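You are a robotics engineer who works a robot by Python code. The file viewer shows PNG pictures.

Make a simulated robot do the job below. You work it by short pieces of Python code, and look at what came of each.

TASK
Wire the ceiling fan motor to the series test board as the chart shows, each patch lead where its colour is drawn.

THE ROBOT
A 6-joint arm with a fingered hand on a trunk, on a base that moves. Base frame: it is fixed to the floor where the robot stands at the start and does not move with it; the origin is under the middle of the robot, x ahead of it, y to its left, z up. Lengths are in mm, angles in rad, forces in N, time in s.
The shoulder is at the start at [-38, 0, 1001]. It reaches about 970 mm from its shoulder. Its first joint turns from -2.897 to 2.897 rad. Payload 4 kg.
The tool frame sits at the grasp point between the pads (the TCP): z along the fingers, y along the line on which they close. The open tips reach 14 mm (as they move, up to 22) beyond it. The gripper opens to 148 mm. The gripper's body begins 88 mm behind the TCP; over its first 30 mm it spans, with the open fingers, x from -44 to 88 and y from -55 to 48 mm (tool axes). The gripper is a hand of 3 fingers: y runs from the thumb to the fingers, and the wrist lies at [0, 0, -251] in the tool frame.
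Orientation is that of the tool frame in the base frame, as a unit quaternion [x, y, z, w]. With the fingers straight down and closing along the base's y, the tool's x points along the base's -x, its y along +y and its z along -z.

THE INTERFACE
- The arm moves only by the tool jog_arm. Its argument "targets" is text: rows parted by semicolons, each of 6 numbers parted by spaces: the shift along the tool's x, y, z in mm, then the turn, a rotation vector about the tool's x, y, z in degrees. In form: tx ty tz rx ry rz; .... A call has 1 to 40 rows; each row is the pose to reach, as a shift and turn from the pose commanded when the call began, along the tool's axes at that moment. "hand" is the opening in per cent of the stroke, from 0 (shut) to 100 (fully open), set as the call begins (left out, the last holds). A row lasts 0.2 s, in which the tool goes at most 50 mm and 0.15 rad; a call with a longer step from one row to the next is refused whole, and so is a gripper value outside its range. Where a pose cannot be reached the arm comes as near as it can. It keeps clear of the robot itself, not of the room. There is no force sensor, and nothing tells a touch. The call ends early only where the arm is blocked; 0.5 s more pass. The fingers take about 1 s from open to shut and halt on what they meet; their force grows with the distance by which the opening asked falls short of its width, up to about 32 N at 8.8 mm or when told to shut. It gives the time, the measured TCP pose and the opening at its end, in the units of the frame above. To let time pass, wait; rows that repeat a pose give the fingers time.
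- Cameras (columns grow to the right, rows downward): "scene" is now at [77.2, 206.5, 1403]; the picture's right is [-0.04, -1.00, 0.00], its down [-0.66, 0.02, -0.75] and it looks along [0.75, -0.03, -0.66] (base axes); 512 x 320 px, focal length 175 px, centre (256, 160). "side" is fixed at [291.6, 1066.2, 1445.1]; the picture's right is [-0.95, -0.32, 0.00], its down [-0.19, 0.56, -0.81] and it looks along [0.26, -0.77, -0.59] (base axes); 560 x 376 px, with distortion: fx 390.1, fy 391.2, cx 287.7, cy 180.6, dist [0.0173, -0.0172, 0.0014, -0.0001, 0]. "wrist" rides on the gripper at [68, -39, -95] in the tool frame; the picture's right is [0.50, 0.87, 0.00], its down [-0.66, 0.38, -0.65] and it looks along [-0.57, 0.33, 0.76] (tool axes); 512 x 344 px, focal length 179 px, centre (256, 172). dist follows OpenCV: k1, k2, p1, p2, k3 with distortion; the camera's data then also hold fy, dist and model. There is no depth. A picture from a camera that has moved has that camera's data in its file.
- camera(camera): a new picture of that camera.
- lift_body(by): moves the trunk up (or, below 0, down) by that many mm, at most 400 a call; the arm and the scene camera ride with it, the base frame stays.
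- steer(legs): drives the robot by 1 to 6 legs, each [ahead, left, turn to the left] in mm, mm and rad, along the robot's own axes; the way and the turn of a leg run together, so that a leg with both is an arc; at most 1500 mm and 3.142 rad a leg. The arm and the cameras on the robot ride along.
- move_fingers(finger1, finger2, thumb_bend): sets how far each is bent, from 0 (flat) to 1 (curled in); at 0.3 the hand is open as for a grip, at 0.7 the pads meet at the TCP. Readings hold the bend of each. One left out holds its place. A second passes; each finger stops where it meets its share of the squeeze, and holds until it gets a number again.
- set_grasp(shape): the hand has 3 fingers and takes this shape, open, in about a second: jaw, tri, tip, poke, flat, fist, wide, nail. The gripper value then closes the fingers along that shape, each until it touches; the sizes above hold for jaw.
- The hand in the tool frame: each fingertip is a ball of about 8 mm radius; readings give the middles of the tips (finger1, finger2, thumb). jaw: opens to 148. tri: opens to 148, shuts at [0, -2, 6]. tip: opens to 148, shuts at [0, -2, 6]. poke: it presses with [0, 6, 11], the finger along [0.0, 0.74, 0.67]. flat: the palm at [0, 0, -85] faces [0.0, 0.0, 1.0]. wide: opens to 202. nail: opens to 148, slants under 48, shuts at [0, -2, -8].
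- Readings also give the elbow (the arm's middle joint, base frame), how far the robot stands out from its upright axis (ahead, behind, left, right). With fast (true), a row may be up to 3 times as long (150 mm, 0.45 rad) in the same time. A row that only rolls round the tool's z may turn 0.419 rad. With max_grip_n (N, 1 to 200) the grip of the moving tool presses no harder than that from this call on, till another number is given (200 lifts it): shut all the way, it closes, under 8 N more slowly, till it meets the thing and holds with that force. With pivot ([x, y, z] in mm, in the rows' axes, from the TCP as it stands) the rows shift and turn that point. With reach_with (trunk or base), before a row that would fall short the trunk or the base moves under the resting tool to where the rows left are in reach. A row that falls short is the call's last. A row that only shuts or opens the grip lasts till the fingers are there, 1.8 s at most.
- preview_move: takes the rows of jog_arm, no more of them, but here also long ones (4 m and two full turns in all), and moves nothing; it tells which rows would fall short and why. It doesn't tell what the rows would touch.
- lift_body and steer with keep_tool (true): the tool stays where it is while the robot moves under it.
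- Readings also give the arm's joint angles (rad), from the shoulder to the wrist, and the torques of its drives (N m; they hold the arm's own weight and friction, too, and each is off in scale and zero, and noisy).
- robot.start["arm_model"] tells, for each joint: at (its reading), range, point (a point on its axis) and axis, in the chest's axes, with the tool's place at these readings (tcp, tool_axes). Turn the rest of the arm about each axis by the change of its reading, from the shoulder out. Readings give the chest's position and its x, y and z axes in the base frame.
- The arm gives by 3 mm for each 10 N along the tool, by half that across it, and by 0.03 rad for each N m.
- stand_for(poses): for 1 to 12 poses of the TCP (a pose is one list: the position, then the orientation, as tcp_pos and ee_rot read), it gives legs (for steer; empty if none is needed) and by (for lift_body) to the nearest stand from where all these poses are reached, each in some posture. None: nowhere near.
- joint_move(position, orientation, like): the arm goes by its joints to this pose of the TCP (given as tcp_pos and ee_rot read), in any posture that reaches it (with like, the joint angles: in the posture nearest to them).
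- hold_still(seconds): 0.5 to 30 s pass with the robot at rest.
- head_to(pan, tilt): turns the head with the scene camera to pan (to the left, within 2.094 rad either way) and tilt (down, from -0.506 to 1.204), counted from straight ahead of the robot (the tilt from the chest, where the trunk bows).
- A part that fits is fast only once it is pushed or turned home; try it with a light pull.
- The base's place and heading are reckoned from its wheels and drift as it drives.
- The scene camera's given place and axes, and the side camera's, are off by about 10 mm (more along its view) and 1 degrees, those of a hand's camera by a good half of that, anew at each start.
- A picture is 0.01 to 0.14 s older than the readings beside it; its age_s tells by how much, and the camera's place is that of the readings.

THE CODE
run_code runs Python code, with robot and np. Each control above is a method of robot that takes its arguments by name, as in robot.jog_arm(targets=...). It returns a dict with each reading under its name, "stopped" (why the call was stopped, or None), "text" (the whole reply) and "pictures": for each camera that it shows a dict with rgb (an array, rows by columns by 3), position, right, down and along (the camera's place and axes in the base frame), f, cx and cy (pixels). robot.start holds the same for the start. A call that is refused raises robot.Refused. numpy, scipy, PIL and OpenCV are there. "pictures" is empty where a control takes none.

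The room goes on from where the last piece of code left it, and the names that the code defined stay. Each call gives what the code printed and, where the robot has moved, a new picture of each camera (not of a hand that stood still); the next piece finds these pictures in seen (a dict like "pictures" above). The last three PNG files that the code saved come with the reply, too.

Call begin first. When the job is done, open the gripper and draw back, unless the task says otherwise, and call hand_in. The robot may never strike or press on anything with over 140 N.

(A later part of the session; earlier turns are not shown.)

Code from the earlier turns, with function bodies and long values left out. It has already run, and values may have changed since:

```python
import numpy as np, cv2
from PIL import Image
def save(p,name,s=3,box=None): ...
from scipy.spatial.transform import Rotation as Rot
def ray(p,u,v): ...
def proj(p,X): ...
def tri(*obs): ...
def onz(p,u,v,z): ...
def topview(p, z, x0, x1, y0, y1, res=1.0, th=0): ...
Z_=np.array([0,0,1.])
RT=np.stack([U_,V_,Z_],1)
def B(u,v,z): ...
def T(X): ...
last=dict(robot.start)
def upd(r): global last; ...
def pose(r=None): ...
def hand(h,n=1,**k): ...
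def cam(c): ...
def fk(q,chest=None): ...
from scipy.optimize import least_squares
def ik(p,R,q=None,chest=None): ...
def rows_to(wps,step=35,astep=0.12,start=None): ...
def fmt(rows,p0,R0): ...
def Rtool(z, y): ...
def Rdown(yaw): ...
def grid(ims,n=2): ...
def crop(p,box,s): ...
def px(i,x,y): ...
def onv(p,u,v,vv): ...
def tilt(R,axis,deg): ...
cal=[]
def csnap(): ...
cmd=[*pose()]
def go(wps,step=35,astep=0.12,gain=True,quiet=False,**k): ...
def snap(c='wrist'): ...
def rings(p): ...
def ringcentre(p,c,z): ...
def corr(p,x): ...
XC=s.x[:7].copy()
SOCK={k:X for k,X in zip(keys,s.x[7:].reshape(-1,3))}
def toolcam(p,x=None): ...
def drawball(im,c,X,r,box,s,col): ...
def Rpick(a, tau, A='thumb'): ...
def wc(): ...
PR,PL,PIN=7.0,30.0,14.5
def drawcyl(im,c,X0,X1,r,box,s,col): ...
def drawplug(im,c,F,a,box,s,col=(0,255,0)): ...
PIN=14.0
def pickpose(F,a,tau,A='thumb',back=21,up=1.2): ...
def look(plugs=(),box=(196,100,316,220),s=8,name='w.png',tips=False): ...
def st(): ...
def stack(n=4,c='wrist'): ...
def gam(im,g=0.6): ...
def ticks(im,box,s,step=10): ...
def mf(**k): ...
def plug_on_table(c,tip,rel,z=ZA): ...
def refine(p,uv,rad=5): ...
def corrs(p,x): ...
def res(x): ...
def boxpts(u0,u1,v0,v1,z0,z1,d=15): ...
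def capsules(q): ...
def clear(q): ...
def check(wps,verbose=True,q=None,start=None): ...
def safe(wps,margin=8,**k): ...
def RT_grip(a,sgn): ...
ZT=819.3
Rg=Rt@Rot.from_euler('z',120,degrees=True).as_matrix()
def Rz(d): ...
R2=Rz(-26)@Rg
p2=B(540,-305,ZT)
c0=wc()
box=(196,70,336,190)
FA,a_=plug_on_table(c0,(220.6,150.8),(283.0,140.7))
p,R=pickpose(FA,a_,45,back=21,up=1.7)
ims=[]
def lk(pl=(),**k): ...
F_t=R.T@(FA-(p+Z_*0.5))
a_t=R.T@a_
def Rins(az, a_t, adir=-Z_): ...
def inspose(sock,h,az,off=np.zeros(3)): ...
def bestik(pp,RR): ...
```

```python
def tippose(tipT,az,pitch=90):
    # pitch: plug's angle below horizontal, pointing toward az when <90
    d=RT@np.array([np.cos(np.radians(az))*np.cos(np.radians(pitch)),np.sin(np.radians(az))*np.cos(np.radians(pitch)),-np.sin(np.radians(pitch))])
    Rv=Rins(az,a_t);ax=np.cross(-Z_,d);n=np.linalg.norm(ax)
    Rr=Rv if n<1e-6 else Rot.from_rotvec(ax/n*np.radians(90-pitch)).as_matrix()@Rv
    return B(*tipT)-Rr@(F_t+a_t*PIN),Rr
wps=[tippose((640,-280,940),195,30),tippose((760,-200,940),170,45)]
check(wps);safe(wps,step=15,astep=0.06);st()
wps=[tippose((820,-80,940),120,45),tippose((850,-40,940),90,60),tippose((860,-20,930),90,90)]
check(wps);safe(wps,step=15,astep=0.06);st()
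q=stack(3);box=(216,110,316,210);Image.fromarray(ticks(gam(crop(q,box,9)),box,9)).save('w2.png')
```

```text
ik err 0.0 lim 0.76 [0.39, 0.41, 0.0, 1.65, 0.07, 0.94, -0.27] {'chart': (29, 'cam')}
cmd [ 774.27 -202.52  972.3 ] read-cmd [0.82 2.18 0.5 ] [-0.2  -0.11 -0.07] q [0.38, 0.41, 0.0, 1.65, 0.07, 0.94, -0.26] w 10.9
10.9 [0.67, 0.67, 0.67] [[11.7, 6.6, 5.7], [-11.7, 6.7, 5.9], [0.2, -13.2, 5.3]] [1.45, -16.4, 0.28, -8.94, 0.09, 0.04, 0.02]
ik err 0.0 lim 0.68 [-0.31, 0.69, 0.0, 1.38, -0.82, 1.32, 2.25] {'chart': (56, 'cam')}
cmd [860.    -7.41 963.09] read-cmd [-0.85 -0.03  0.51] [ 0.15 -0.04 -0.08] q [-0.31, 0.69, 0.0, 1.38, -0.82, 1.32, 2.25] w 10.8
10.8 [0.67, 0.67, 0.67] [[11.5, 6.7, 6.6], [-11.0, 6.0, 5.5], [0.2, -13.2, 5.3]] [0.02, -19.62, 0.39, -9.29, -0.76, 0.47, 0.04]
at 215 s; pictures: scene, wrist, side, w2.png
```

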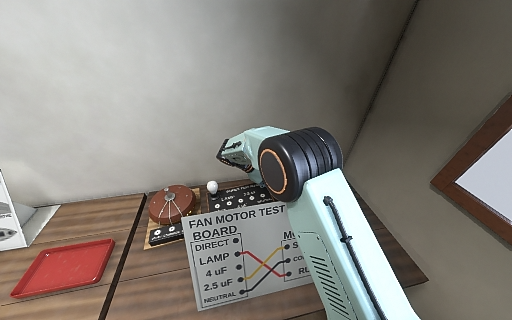

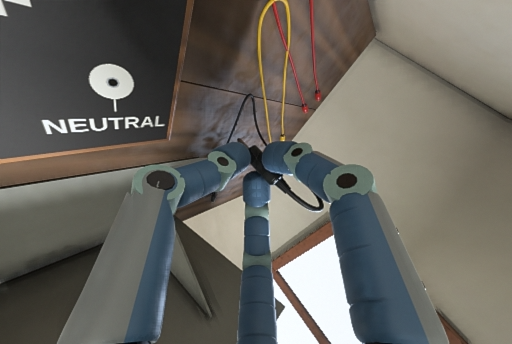

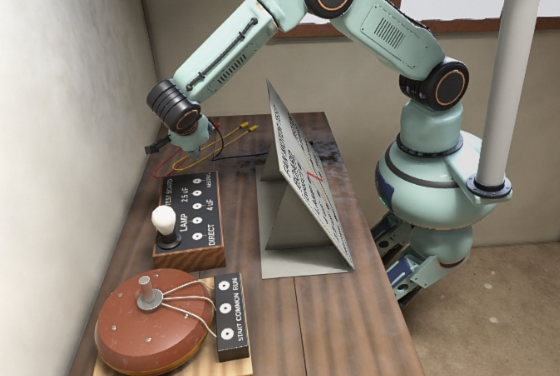

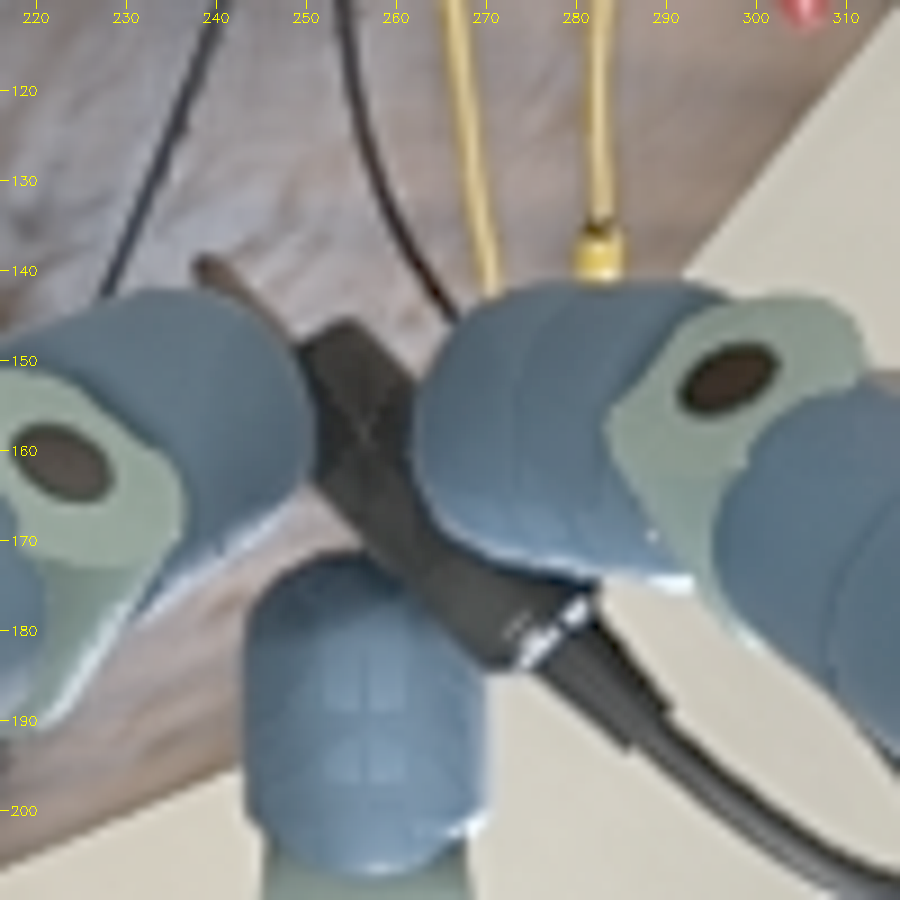

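```python
def fitplug(q,tip=None,rel=None,sides=(),rim=(),F0=None,a0=None,pinchx=None,show=True,box=(216,110,316,210),s=9,sa=6):
    tc=toolcam(q);F0=F_t if F0 is None else F0;a0=a_t if a0 is None else a0
    e1=np.cross(a0,[1,0.1,0.05]);e1/=np.linalg.norm(e1);e2=np.cross(a0,e1);tips=q['tips'];mid=(tips[0]+tips[1])/2
    def un(x):
        a=a0+e1*x[3]+e2*x[4];return x[:3],a/np.linalg.norm(a)
    def res(x):
        F,a=un(x);r=[]
        if tip is not None: r+=list((proj(tc,F+a*PIN)-tip)/0.5)
        if rel is not None: r+=list((proj(tc,F-a*40)-rel)/0.4)
        for uv in sides:
            o,d=ray(tc,*uv);n=np.cross(d,a);n/=np.linalg.norm(n);r.append((abs(n@(F-o))-PR)/0.3)
        for uv in rim:
            o,d=ray(tc,*uv);X=o+d*((F-o)@a)/(d@a);r.append((np.linalg.norm(X-F)-PR)/0.5)
        if pinchx is not False:
            Pm=F+a*((mid-F)@a);r.append((Pm[0]-(mid[0] if pinchx is None else pinchx))/0.5)
        r+=list(x[3:]/np.radians(sa))+list((F-F0)/8)
        return r
    so=least_squares(res,np.r_[F0,0,0]);F,a=un(so.x);cov=np.linalg.inv(so.jac.T@so.jac)
    print('F',F,'a',np.round(a,3).tolist(),'phi %.1f yaw %.1f'%(np.degrees(np.arctan2(-a[1],a[2])),np.degrees(np.arcsin(a[0]))),'tip',F+a*PIN,'sd deg',np.degrees(np.sqrt(np.diag(cov)[3:])),'pinch back %.1f off %.1f'%((F-mid)@a,np.linalg.norm(np.cross(F-mid,a))),'\nres',so.fun)
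    if show:
        im=ticks(gam(crop(q,box,s)),box,s);drawplug(im,tc,F,a,box,s);Image.fromarray(im).save('w2.png')
    return F,a
F_t,a_t=fitplug(q,(238.4,138.7),(288.1,191.2),[(258,148.6),(261.5,152.5),(252,164.5),(256,169.5),(262,176),(268,182.5)],[(250,148.3),(253,146)])
```

```text
F [-1.22 -3.61 24.2 ] a [-0.0, -0.778, 0.628] phi 51.1 yaw -0.0 tip [ -1.23 -14.51  32.99] sd deg [1.55 0.85] pinch back 19.1 off 8.0 
res [-0.17  1.68  2.   -1.46 -4.5  -5.26 -4.01 -2.52 -2.   -1.49 -0.57 -0.18
 -2.94 -1.02  0.11 -0.15  0.12  0.22]
at 215 s; pictures: w2.png
```

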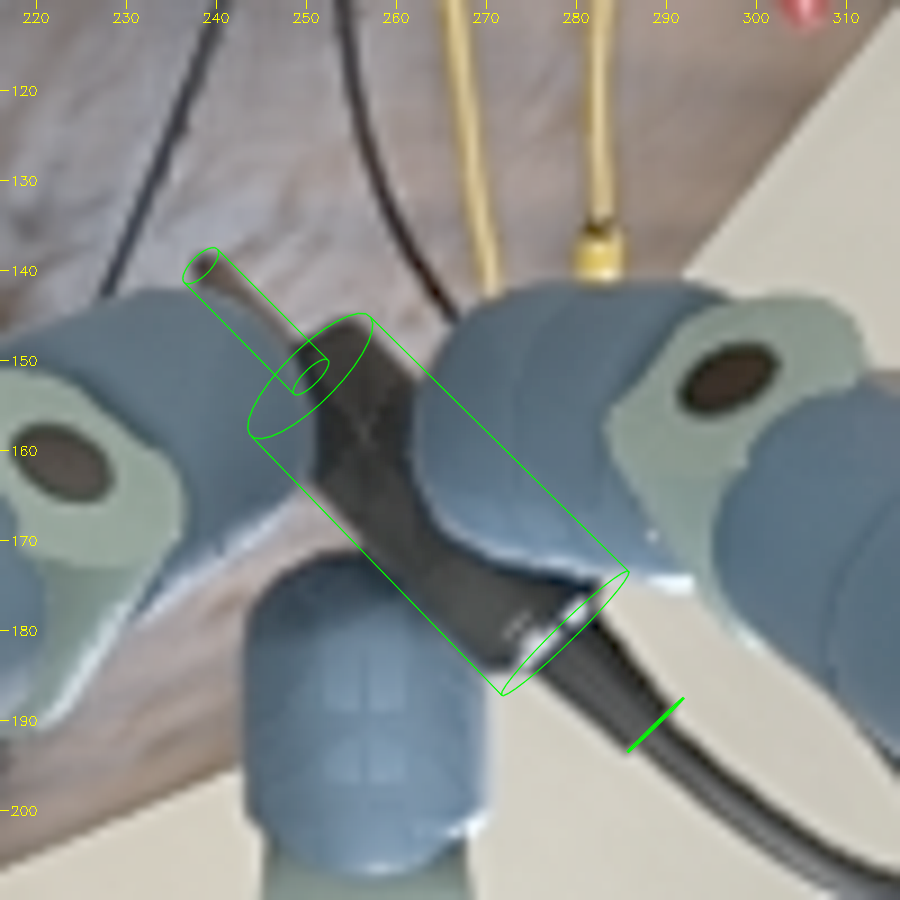

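```python
PR=6.1
F_t,a_t=fitplug(q,(238.4,138.7),(288.1,191.2),[(258,148.6),(261.5,152.5),(252,164.5),(256,169.5),(262,176),(268,182.5)],[(250,148.3),(253,146)],F0=np.array([0,-4.6,22.4]),a0=np.array([0,-.7071,.7071]))
```

```text
F [-0.58 -4.13 23.28] a [-0.006, -0.756, 0.654] phi 49.1 yaw -0.3 tip [ -0.66 -14.72  32.44] sd deg [1.57 0.87] pinch back 19.2 off 6.2 
res [-0.12  1.08  0.69  0.27 -1.49 -2.07 -1.7  -0.47 -0.3  -0.13 -0.98  0.17
 -1.45 -0.68  0.13 -0.07  0.06  0.11]
at 215 s; pictures: w2.png
```

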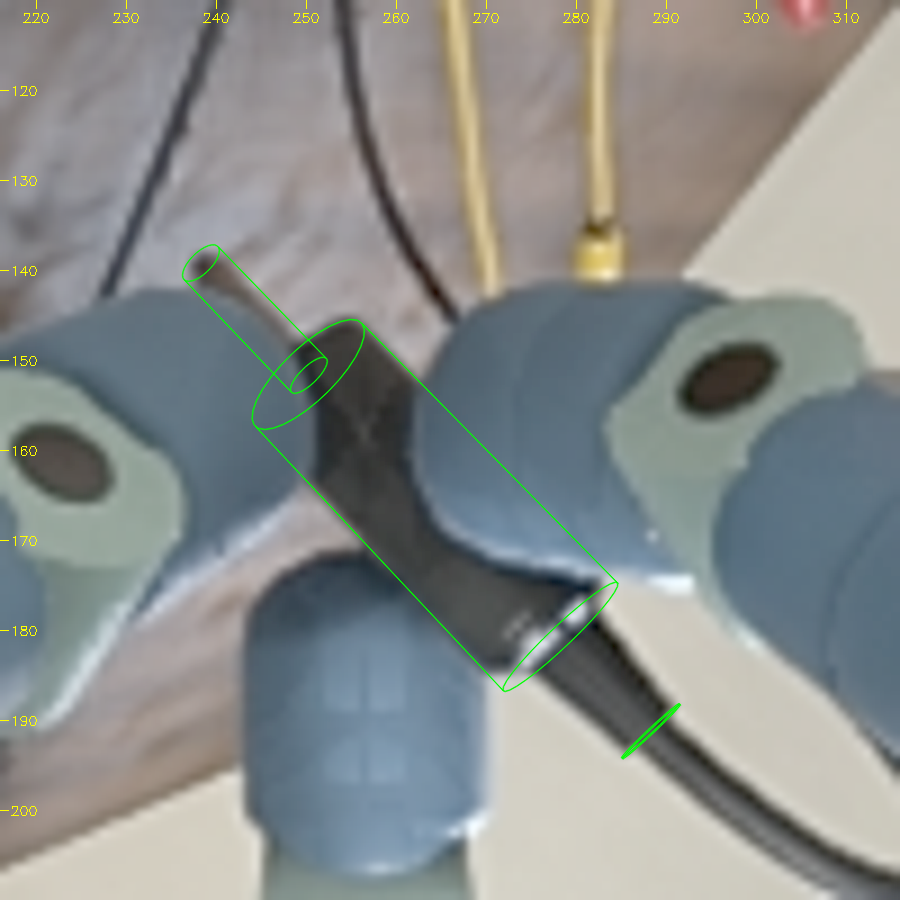

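```python
rad=[]
for i,pp in enumerate(cal):
    c=corr(pp,XC)
    for cn in rings(pp):
        X,r_,sd=ringcentre(c,cn,878);k=min(SOCK,key=lambda k:np.linalg.norm(SOCK[k]-X))
        X,r_,sd=ringcentre(c,cn,SOCK[k][2])
        if np.linalg.norm(SOCK[k]-X)<4 and sd<0.3: rad.append(r_)
RR_=np.median(rad);print(RR_,np.std(rad))
def worldcam(q):
    tc=toolcam(q);pp,Rr=q['cmd'];c=dict(tc);c['position']=pp+Rr@tc['position']
    for k in ('right','down','along'): c[k]=Rr@tc[k]
    return c
from scipy.ndimage import map_coordinates
def ringfit(q,X0,zs=0.8,it=3):
    c=worldcam(q);img=np.asarray(q['rgb'],float).min(2);X=X0.copy()
    for n in range(it):
        pts=[];w_=(4.5,2,1.5)[min(n,2)]
        for t in np.linspace(0,2*np.pi,72,endpoint=False):
            d=np.array([np.cos(t),np.sin(t),0]);rs=np.linspace(RR_-w_-1,RR_+w_+1,60);uv=np.array([proj(c,X+d*r) for r in rs])
            v=map_coordinates(img,[uv[:,1]-.5,uv[:,0]-.5],order=1)
            hi=v.max();lo=v[-8:].mean()
            if hi-lo<45 or hi<110: continue
            mid=(hi+lo)/2;j=np.where(v>mid)[0][-1]
            if j>=59: continue
            f=(v[j]-mid)/(v[j]-v[j+1]);pts.append(uv[j]+(uv[j+1]-uv[j])*f)
        def res(x): return np.r_[[(np.linalg.norm(onz(c,*uv,x[2])-x)-RR_)/0.25 for uv in pts],(x[2]-X0[2])/zs*2.5]
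        so=least_squares(res,X,loss='cauchy');X=so.x
    return X,int((np.abs(so.fun)<2).sum()),pts
def drawcirc(im,c,X,r,box,s,col):
    cv2.polylines(im,[np.round(np.array([(proj(c,X+r*np.array([np.cos(t),np.sin(t),0]))-box[:2])*s-.5 for t in np.linspace(0,2*np.pi,40)])*16).astype(np.int32)],True,col,1,cv2.LINE_AA,4)
def sview(k,box=(196,100,306,210),s=7,n=1,plug=True,X0=None):
    q=stack(n);c=worldcam(q);X,ninl,pts=ringfit(q,SOCK[k] if X0 is None else X0)
    im=ticks(gam(crop(q,box,s),0.75),box,s)
    drawcirc(im,c,X,RR_,box,s,(255,0,0));drawcirc(im,c,X,2.2,box,s,(255,0,0))
    if plug: drawplug(im,toolcam(q),F_t,a_t,box,s)
    tip=cmd[0]+cmd[1]@(F_t+a_t*PIN)
    print('ring-nominal',T(X-SOCK[k]),'n',ninl,'tip-ring',T(tip-X),last['fingertips'],last['joint torques'][1:6:2])
    return q,X,im
wps=[inspose(SOCK['NEUTRAL'],40,90),inspose(SOCK['NEUTRAL'],20,90)];check(wps);safe(wps,step=12)
q,X,i1=sview('NEUTRAL')
safe(inspose(SOCK['NEUTRAL'],8,90),step=6)
q,X,i2=sview('NEUTRAL')
Image.fromarray(grid([i1,i2])).save('w2.png')
```

```text
10.296094829487085 0.29222686340356147
ik err 0.0 lim 0.53 [-0.43, 0.85, 0.0, 1.22, -0.83, 1.45, 2.34] {'chart': (45, 'fore'), 'bulb': (48, 'palm')}
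cmd [864.33  61.1  932.81] read-cmd [ 0.87 -0.44 -0.81] [0.01 0.36 0.03] q [-0.43, 0.86, 0.0, 1.2, -0.83, 1.46, 2.33] w 10.7
ring-nominal [-3.62 -5.14  0.41] n 73 tip-ring [ 3.71  5.08 19.49] [[11.7, 5.9, 6.2], [-11.3, 7.0, 6.1], [0.2, -13.2, 5.3]] [-21.64, -8.54, 0.51]
cmd [864.33  61.1  920.81] read-cmd [ 3.59 -0.01  0.29] [ 0.01 -0.11  0.13] q [-0.42, 0.87, 0.0, 1.21, -0.84, 1.44, 2.34] w 11.1
ring-nominal [-4.86 -4.32 -0.25] n 54 tip-ring [5.33 4.32 8.29] [[11.6, 6.7, 6.6], [-11.3, 7.0, 6.1], [0.2, -13.2, 5.3]] [-22.21, -8.3, 0.5]
at 218 s; pictures: scene, wrist, side, w2.png
```

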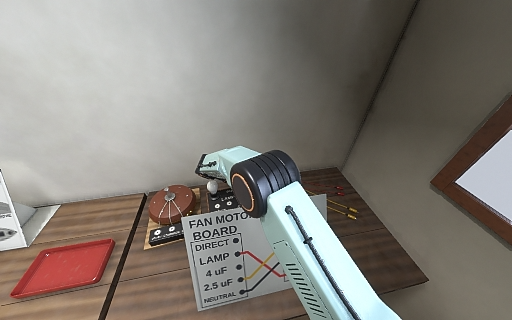

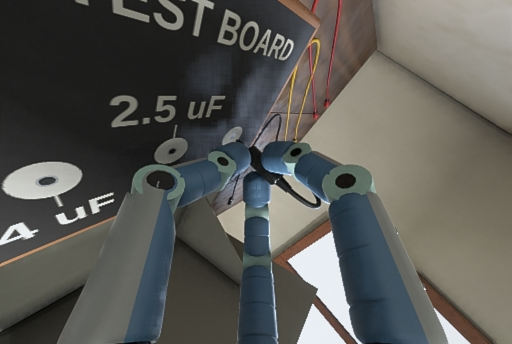

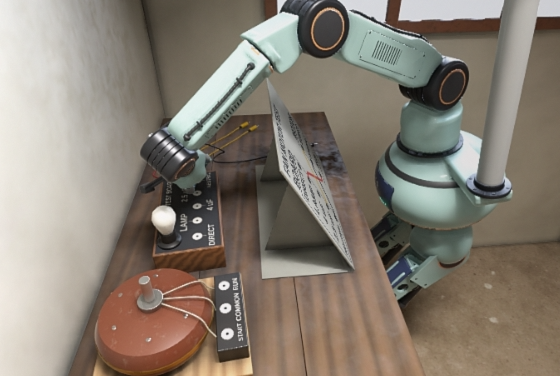

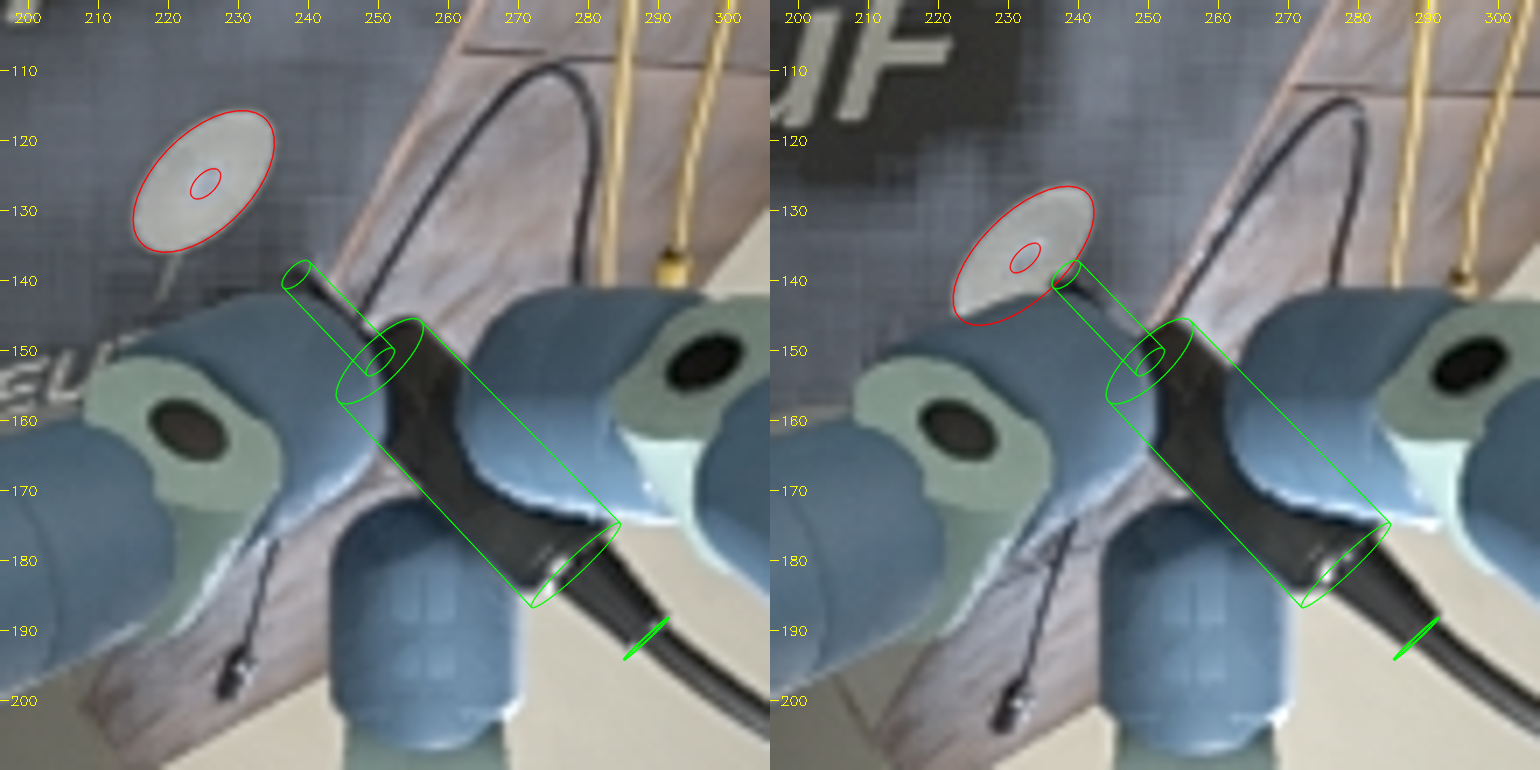

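```python
def linefit(keys_):
    Pm=np.array([SOCK[k] for k in keys_]);c=Pm.mean(0);d=Pm[-1]-Pm[0];d[2]=0;print('spacing',np.linalg.norm(d)/(len(keys_)-1));d/=np.linalg.norm(d)
    for i,k in enumerate(keys_): SOCK[k]=c+d*50*(i-(len(keys_)-1)/2)
linefit(['DIRECT','LAMP','uf4','uf25','NEUTRAL']);linefit(['START','COMMON','RUN'])
GROUP={k:g for g in (['DIRECT','LAMP','uf4','uf25','NEUTRAL'],['START','COMMON','RUN']) for k in g}
def edgepts(c,img,X,rr,w_):
    pts=[]
    for t in np.linspace(0,2*np.pi,60,endpoint=False):
        d=np.array([np.cos(t),np.sin(t),0]);rs=np.linspace(rr-w_-1,rr+w_+1,50);D=X+d*rs[:,None]-c['position'];zz=D@c['along']
        if zz.min()<20: continue
        uv=np.c_[c['cx']+c['f']*(D@c['right'])/zz,c['cy']+c['f']*(D@c['down'])/zz]
        if uv.min()<2 or uv[:,0].max()>509 or uv[:,1].max()>341: continue
        rgb=np.stack([map_coordinates(img[...,j],[uv[:,1]-.5,uv[:,0]-.5],order=1) for j in range(3)],1);v=rgb.min(1)
        hi=v.max();lo=v[-6:].mean();o=rgb[-6:].mean(0);h=rgb[v.argmax()]
        if hi-lo<40 or hi<90 or o[2]-o[0]>22 or np.ptp(h)>22: continue
        mid=(hi+lo)/2;j=np.where(v>mid)[0][-1]
        if j>=49: continue
        f=(v[j]-mid)/(v[j]-v[j+1]);pts.append(uv[j]+(uv[j+1]-uv[j])*f)
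    return np.array(pts).reshape(-1,2)
def onzv(c,uv,z):
    D=np.outer((uv[:,0]-c['cx'])/c['f'],c['right'])+np.outer((uv[:,1]-c['cy'])/c['f'],c['down'])+c['along']
    return c['position']+D*((z-c['position'][2])/D[:,2])[:,None]
def multifit(q,k,off0=np.zeros(3),rot=True,rsig=0.15,use=None):
    c0_=worldcam(q);img=np.asarray(q['rgb'],float);x=np.r_[off0,0,0,0,10.1];ks=use or GROUP[k]
    def cm(x):
        c=dict(c0_);Rr=Rot.from_rotvec(x[3:6]).as_matrix()
        for n in ('right','down','along'): c[n]=Rr@c0_[n]
        return c
    for w_ in (5,3,1.5,1.2):
        E={n:edgepts(cm(x),img,SOCK[n]+x[:3],x[6],w_) for n in ks};E={n:e for n,e in E.items() if len(e)>12}
        def res(x):
            c=cm(x);return np.concatenate([(np.linalg.norm(onzv(c,e,SOCK[n][2]+x[2])-SOCK[n]-x[:3],axis=1)-x[6])/0.25 for n,e in E.items()]+[np.repeat(np.r_[x[3:6]/np.radians(0.3 if rot else 0.01),(x[6]-10.1)/rsig,x[:3]/5]/2,16)])
        so=least_squares(res,x,loss='cauchy',x_scale=[1,1,1,.005,.005,.005,.1]);x=so.x
    c=cm(x);Xc=np.array([(SOCK[k]+x[:3]-c['position'])@c[n] for n in ('right','down','along')])
    X=c0_['position']+Xc[0]*c0_['right']+Xc[1]*c0_['down']+Xc[2]*c0_['along']
    print('off',T(X-SOCK[k]),'rot',np.degrees(T(x[3:6])),'r %.2f'%x[6],{n:len(e) for n,e in E.items()},'inl %.2f'%np.mean(np.abs(so.fun)<2))
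    return X,c,x
X,c,x=multifit(q,'NEUTRAL',B(-1,-1,2));X2,c2,x2=multifit(q,'NEUTRAL',B(-1,-1,2),rot=False)
box=(0,100,280,220);im=gam(crop(q,box,6))
for n in GROUP['NEUTRAL'][2:]: drawcirc(im,c,SOCK[n]+x[:3],x[6],box,6,(255,0,0));drawcirc(im,c,SOCK[n]+x[:3],2.5,box,6,(255,0,0))
Image.fromarray(im).save('w2.png')
```

```text
spacing 49.99873328288556
spacing 50.34226734155397
off [-2.64 -1.4   1.2 ] rot [ 0.04 -0.22  0.41] r 10.08 {'uf4': 47, 'uf25': 52, 'NEUTRAL': 46} inl 0.99
off [-2.23 -1.42  1.13] rot [0. 0. 0.] r 10.05 {'uf4': 48, 'uf25': 53, 'NEUTRAL': 47} inl 0.97
at 218 s; pictures: w2.png
```

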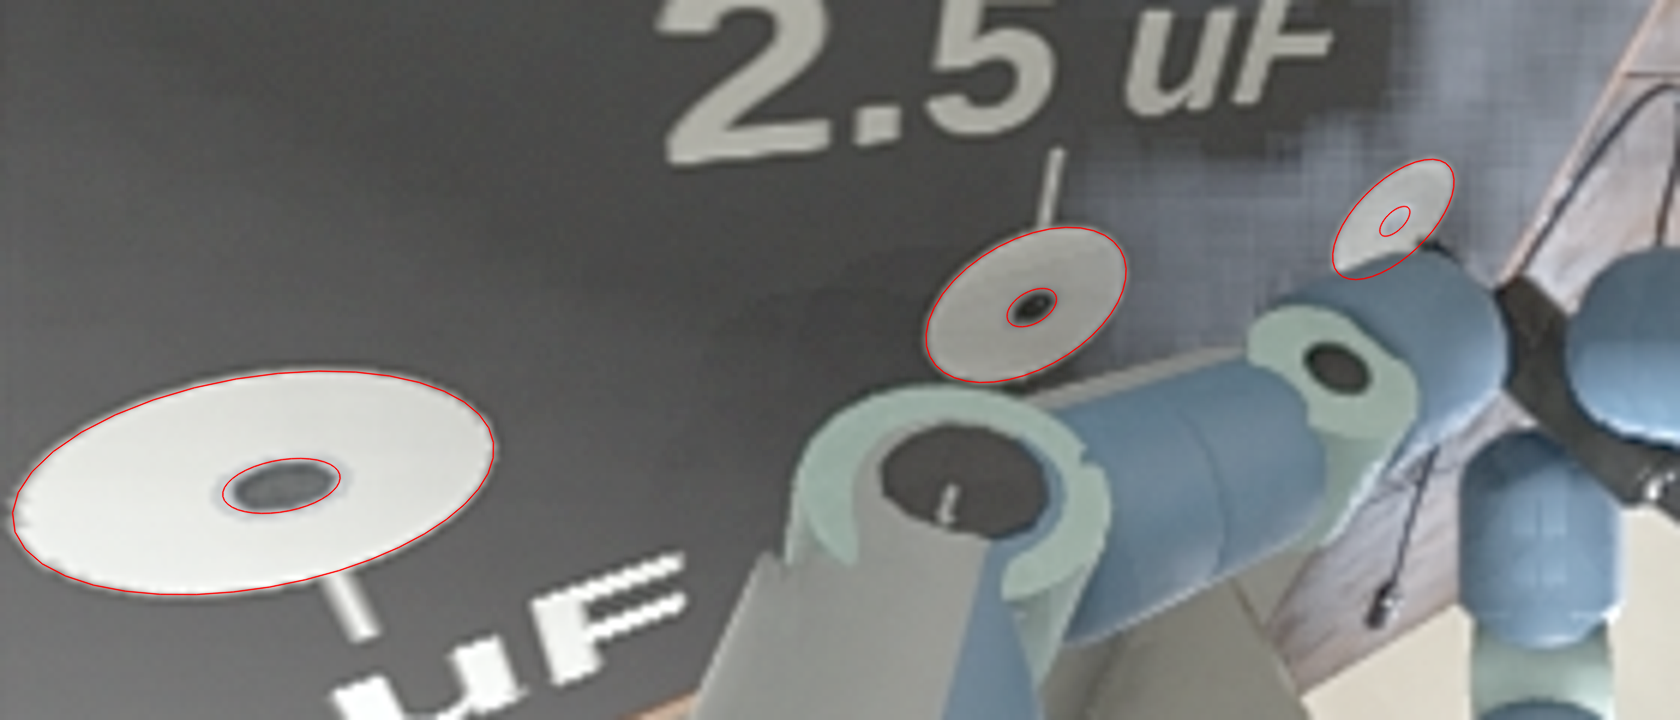

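```python
XH=X.copy();AZ=90
def step(k,h,off=(0,0),box=(206,110,306,210),s=6,fit=True,**kw):
    global XL
    go(inspose(XH,h,AZ,B(off[0],off[1],0)),step=2,gain=False,quiet=True,**kw)
    q=stack(1);im=ticks(gam(crop(q,box,s),0.7),box,s);print('h',h,end=' ')
    if fit:
        XL,c,x=multifit(q,k,XH-SOCK[k],rsig=0.06);drawcirc(im,worldcam(q),XL,10.05,box,s,(255,0,0));drawcirc(im,worldcam(q),XL,2.1,box,s,(255,0,0))
        print('    tip-hole',T(cmd[0]+cmd[1]@(F_t+a_t*PIN)-XL),end=' ')
    drawplug(im,toolcam(q),F_t,a_t,box,s);print(last['fingertips'],last['joint torques'][1:6:2]);ims.append(im);return q
ims=[]
for h in (4,1.5,-0.5): q=step('NEUTRAL',h)
Image.fromarray(grid(ims,3)).save('w2.png')
```

```text
h 4 off [-0.46 -2.19  0.87] rot [ 0.05 -0.23  0.33] r 10.09 {'uf4': 44, 'uf25': 56, 'NEUTRAL': 57} inl 0.99
    tip-hole [-2.18  0.78  4.33] [[10.7, 6.9, 6.7], [-11.3, 7.0, 6.1], [0.2, -13.2, 5.3]] [-21.84, -8.49, 0.67]
h 1.5 off [-0.44 -2.13  0.43] rot [ 0.08 -0.19  0.26] r 10.08 {'uf4': 45, 'uf25': 37, 'NEUTRAL': 47} inl 0.99
    tip-hole [-2.21  0.73  2.27] [[10.7, 6.9, 6.7], [-11.3, 7.0, 6.1], [0.2, -13.2, 5.3]] [-21.55, -8.6, 0.56]
h -0.5 off [-0.58 -2.13  0.51] rot [ 0.19 -0.17  0.16] r 10.12 {'uf4': 46, 'NEUTRAL': 28} inl 1.00
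    tip-hole [-2.07  0.73  0.19] [[10.7, 6.9, 6.7], [-11.3, 7.0, 6.1], [0.2, -13.2, 5.3]] [-21.55, -8.97, 0.56]
at 221 s; pictures: scene, wrist, side, w2.png
```

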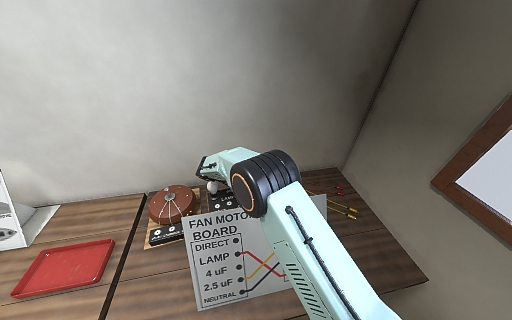

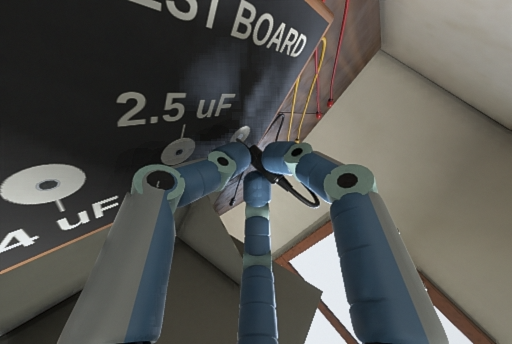

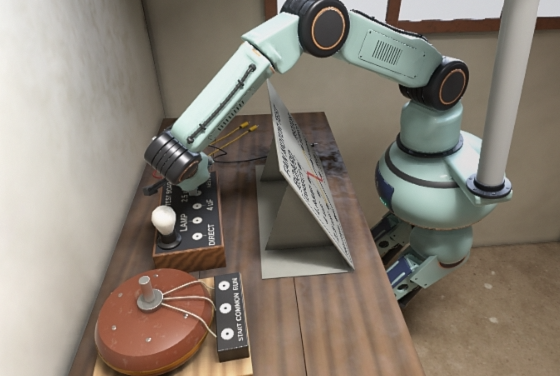

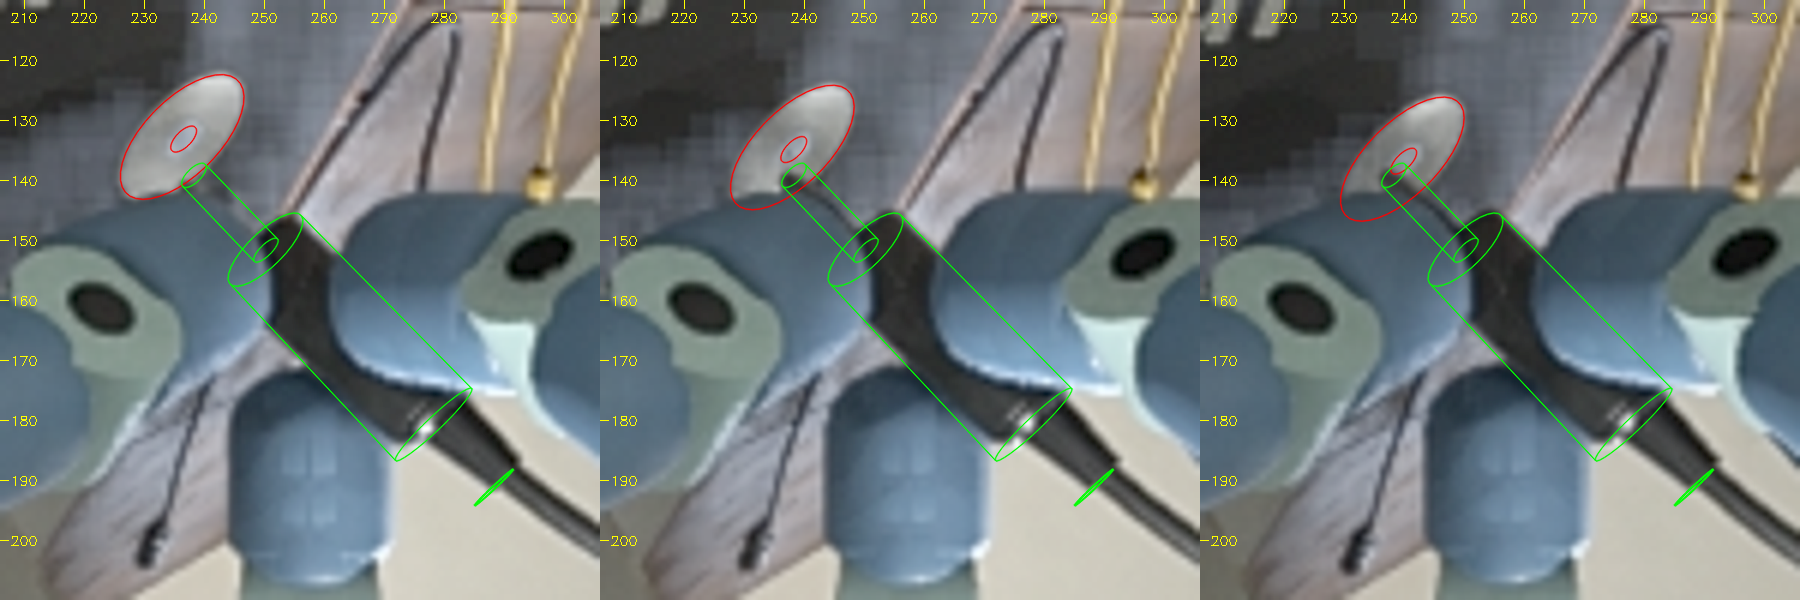

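```python
XH=XL.copy();ims=[]
q=step('NEUTRAL',2)
q=stack(4);box=(220,120,305,205);Image.fromarray(ticks(gam(crop(q,box,12),0.5),box,12,5)).save('w2.png')
```

```text
h 2 off [ 0.41 -2.69  1.16] rot [ 0.16 -0.15  0.19] r 10.12 {'uf4': 46, 'NEUTRAL': 25} inl 0.99
    tip-hole [-0.99  0.55  1.35] [[12.0, 7.0, 6.1], [-10.8, 6.1, 5.6], [0.2, -13.2, 5.3]] [-21.74, -8.34, 0.55]
at 222 s; pictures: scene, wrist, side, w2.png
```

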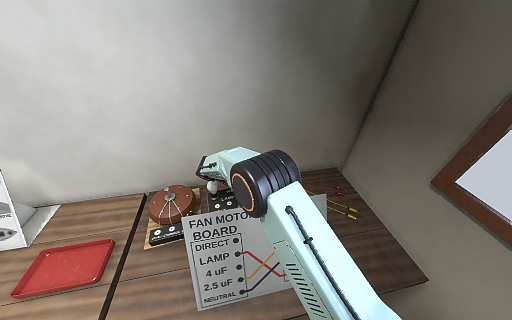

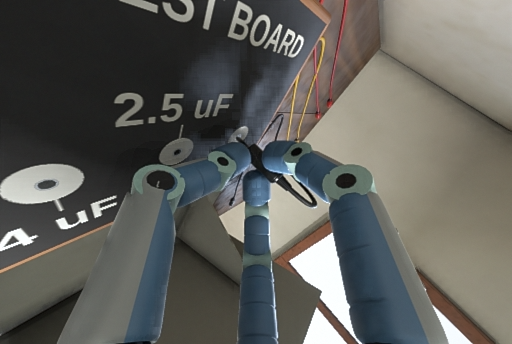

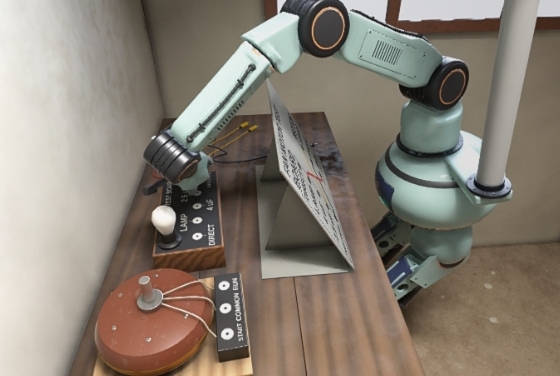

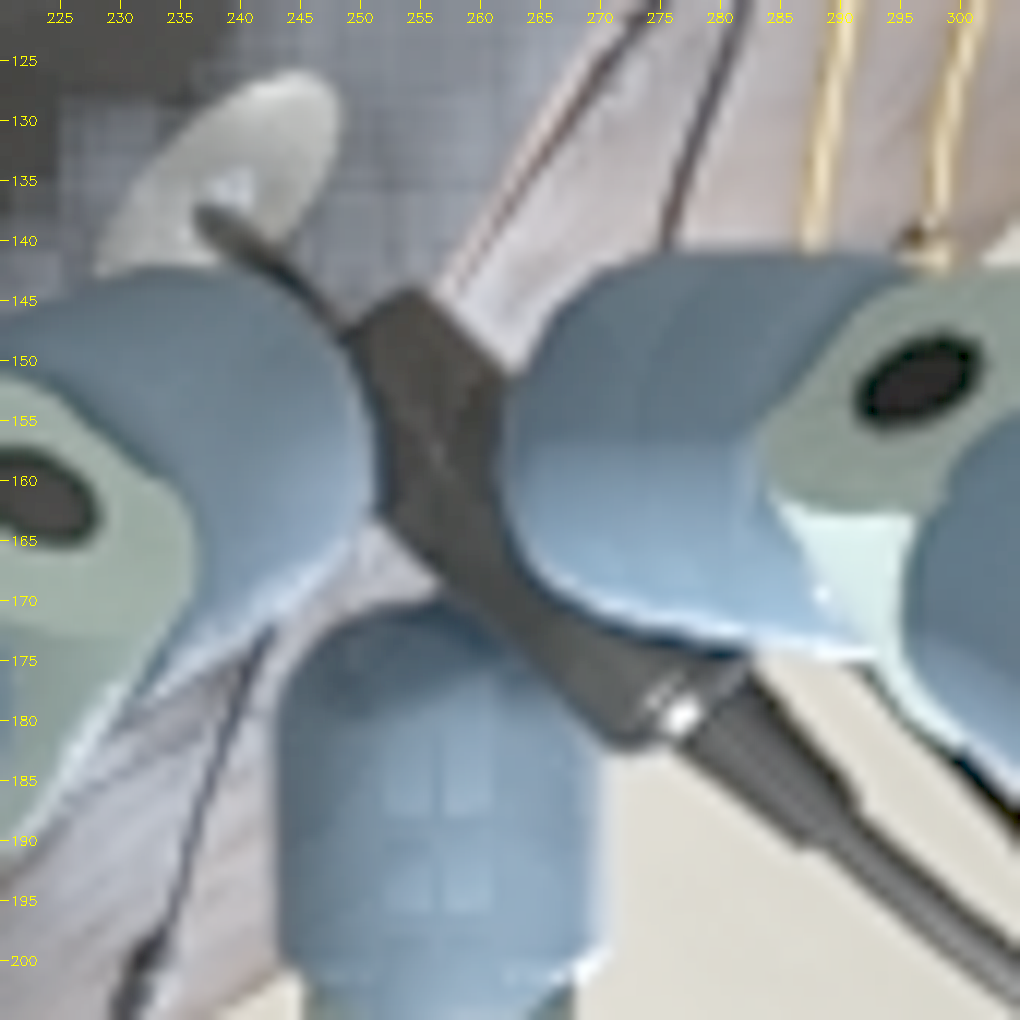

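```python
F_t,a_t=fitplug(q,(236.8,137.6),(289.6,188.9),[(258,146.9),(261.5,150.5),(253,165),(256,168),(263,175.5),(268,180.5)],[(249.5,146.8),(253,144.4)],show=False)
XH=XL.copy();ims=[]
q=step('NEUTRAL',2)
XH=XH+np.r_[(XL-XH)[:2],0]*0.8
for h in (0,-2,-4): q=step('NEUTRAL',h)
Image.fromarray(grid(ims,2)).save('w2.png')
```

```text
F [ 0.55 -5.3  22.81] a [-0.0, -0.799, 0.602] phi 53.0 yaw -0.0 tip [  0.54 -16.48  31.24] sd deg [1.6  0.86] pinch back 19.7 off 6.4 
res [-0.04  0.47 -0.33  0.29 -0.26 -0.72 -0.59 -0.54  0.43  0.51 -0.08 -0.05
 -0.08 -0.65  0.02  0.14 -0.15 -0.06]
h 2 off [ 0.54 -1.75  2.01] rot [ 0.21 -0.16  0.3 ] r 10.11 {'uf4': 41, 'NEUTRAL': 32} inl 0.99
    tip-hole [-0.13 -0.94  1.14] [[10.7, 7.2, 5.6], [-11.4, 6.2, 5.5], [0.2, -13.2, 5.3]] [-21.42, -8.41, 0.64]
h 0 off [ 1.29 -2.16  1.31] rot [ 0.27 -0.13  0.18] r 10.11 {'uf4': 43, 'NEUTRAL': 28} inl 1.00
    tip-hole [-0.78  0.22 -0.15] [[11.0, 5.4, 5.6], [-10.8, 7.1, 5.8], [0.2, -13.2, 5.3]] [-22.05, -8.4, 0.59]
h -2 off [ 1.38 -2.19  0.46] rot [ 0.26 -0.18  0.16] r 10.12 {'uf4': 44, 'NEUTRAL': 31} inl 1.00
    tip-hole [-0.86  0.26 -1.3 ] [[10.3, 6.7, 6.4], [-10.8, 7.1, 5.8], [0.2, -13.2, 5.3]] [-20.4, -8.58, 0.33]
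h -4 off [ 0.52 -2.37 -0.01] rot [ 0.25 -0.22  0.12] r 10.12 {'uf4': 46, 'NEUTRAL': 29} inl 1.00
    tip-hole [-0.01  0.43 -2.83] [[10.7, 7.2, 5.8], [-11.6, 9.0, 5.6], [0.2, -13.2, 5.3]] [-19.7, -7.8, 0.09]
at 224 s; pictures: scene, wrist, side, w2.png
```

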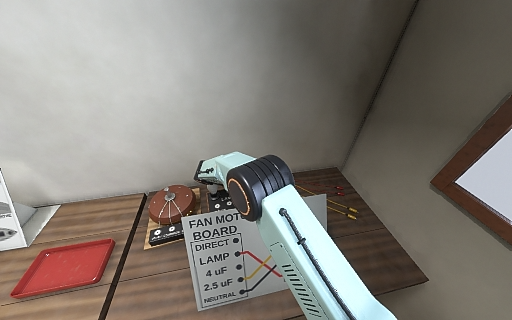

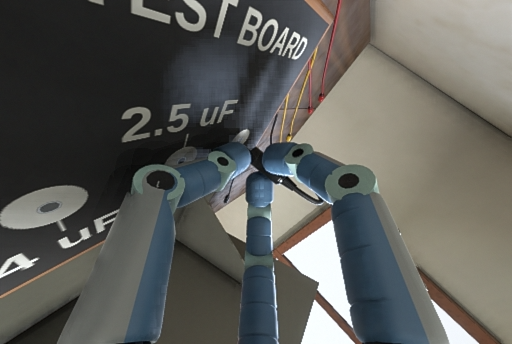

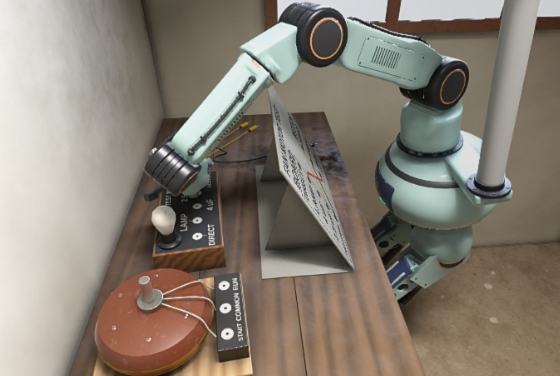

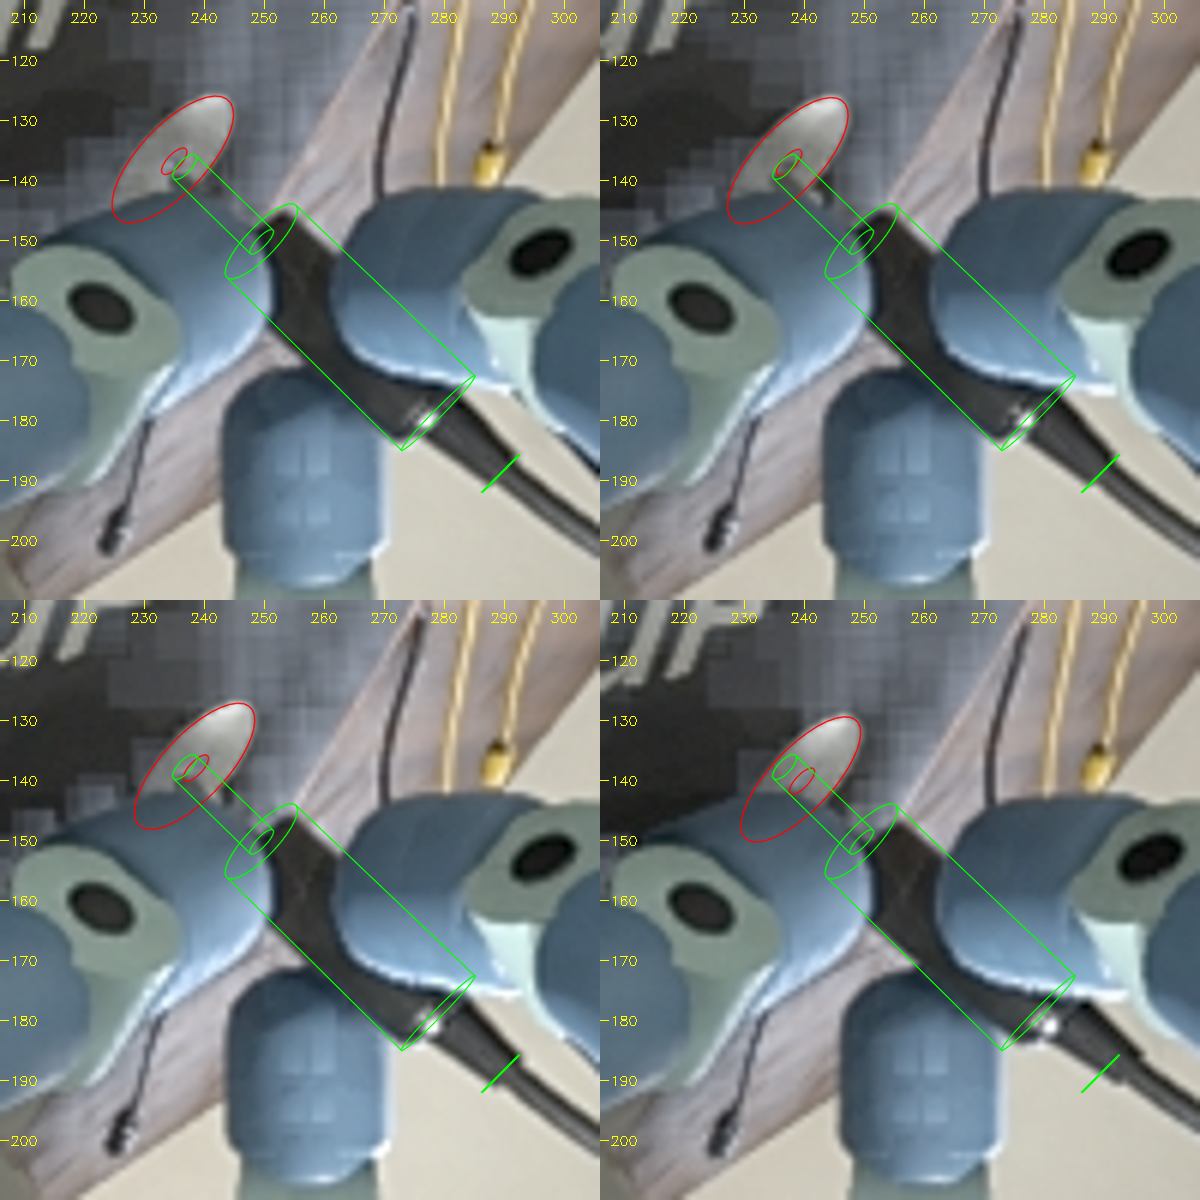

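```python
q=stack(6);box=(222,122,262,162);a=crop(q,box,22).astype(float);a=np.clip((a-15)/150,0,1)**0.7*255
im=ticks(a.astype(np.uint8),box,22,5);im2=im.copy();drawcirc(im2,worldcam(q),XL,2.1,box,22,(255,0,0));drawcirc(im2,worldcam(q),XL,10.05,box,22,(255,0,0))
Image.fromarray(grid([im,im2])).save('w.png')
box=(220,120,305,205);Image.fromarray(ticks(gam(crop(q,box,12),0.5),box,12,5)).save('w2.png')
print(clear(np.array(last['joint angles'])))
```

```text
{'chart': (23, 'fore'), 'bulb': (15, 'wrist'), 'shaft': (108, 'wrist'), 'motor': (109, 'wrist'), 'backwall': (66, 'cam'), 'rightwall': (358, 'upper')}
at 224 s; pictures: w.png, w2.png
```

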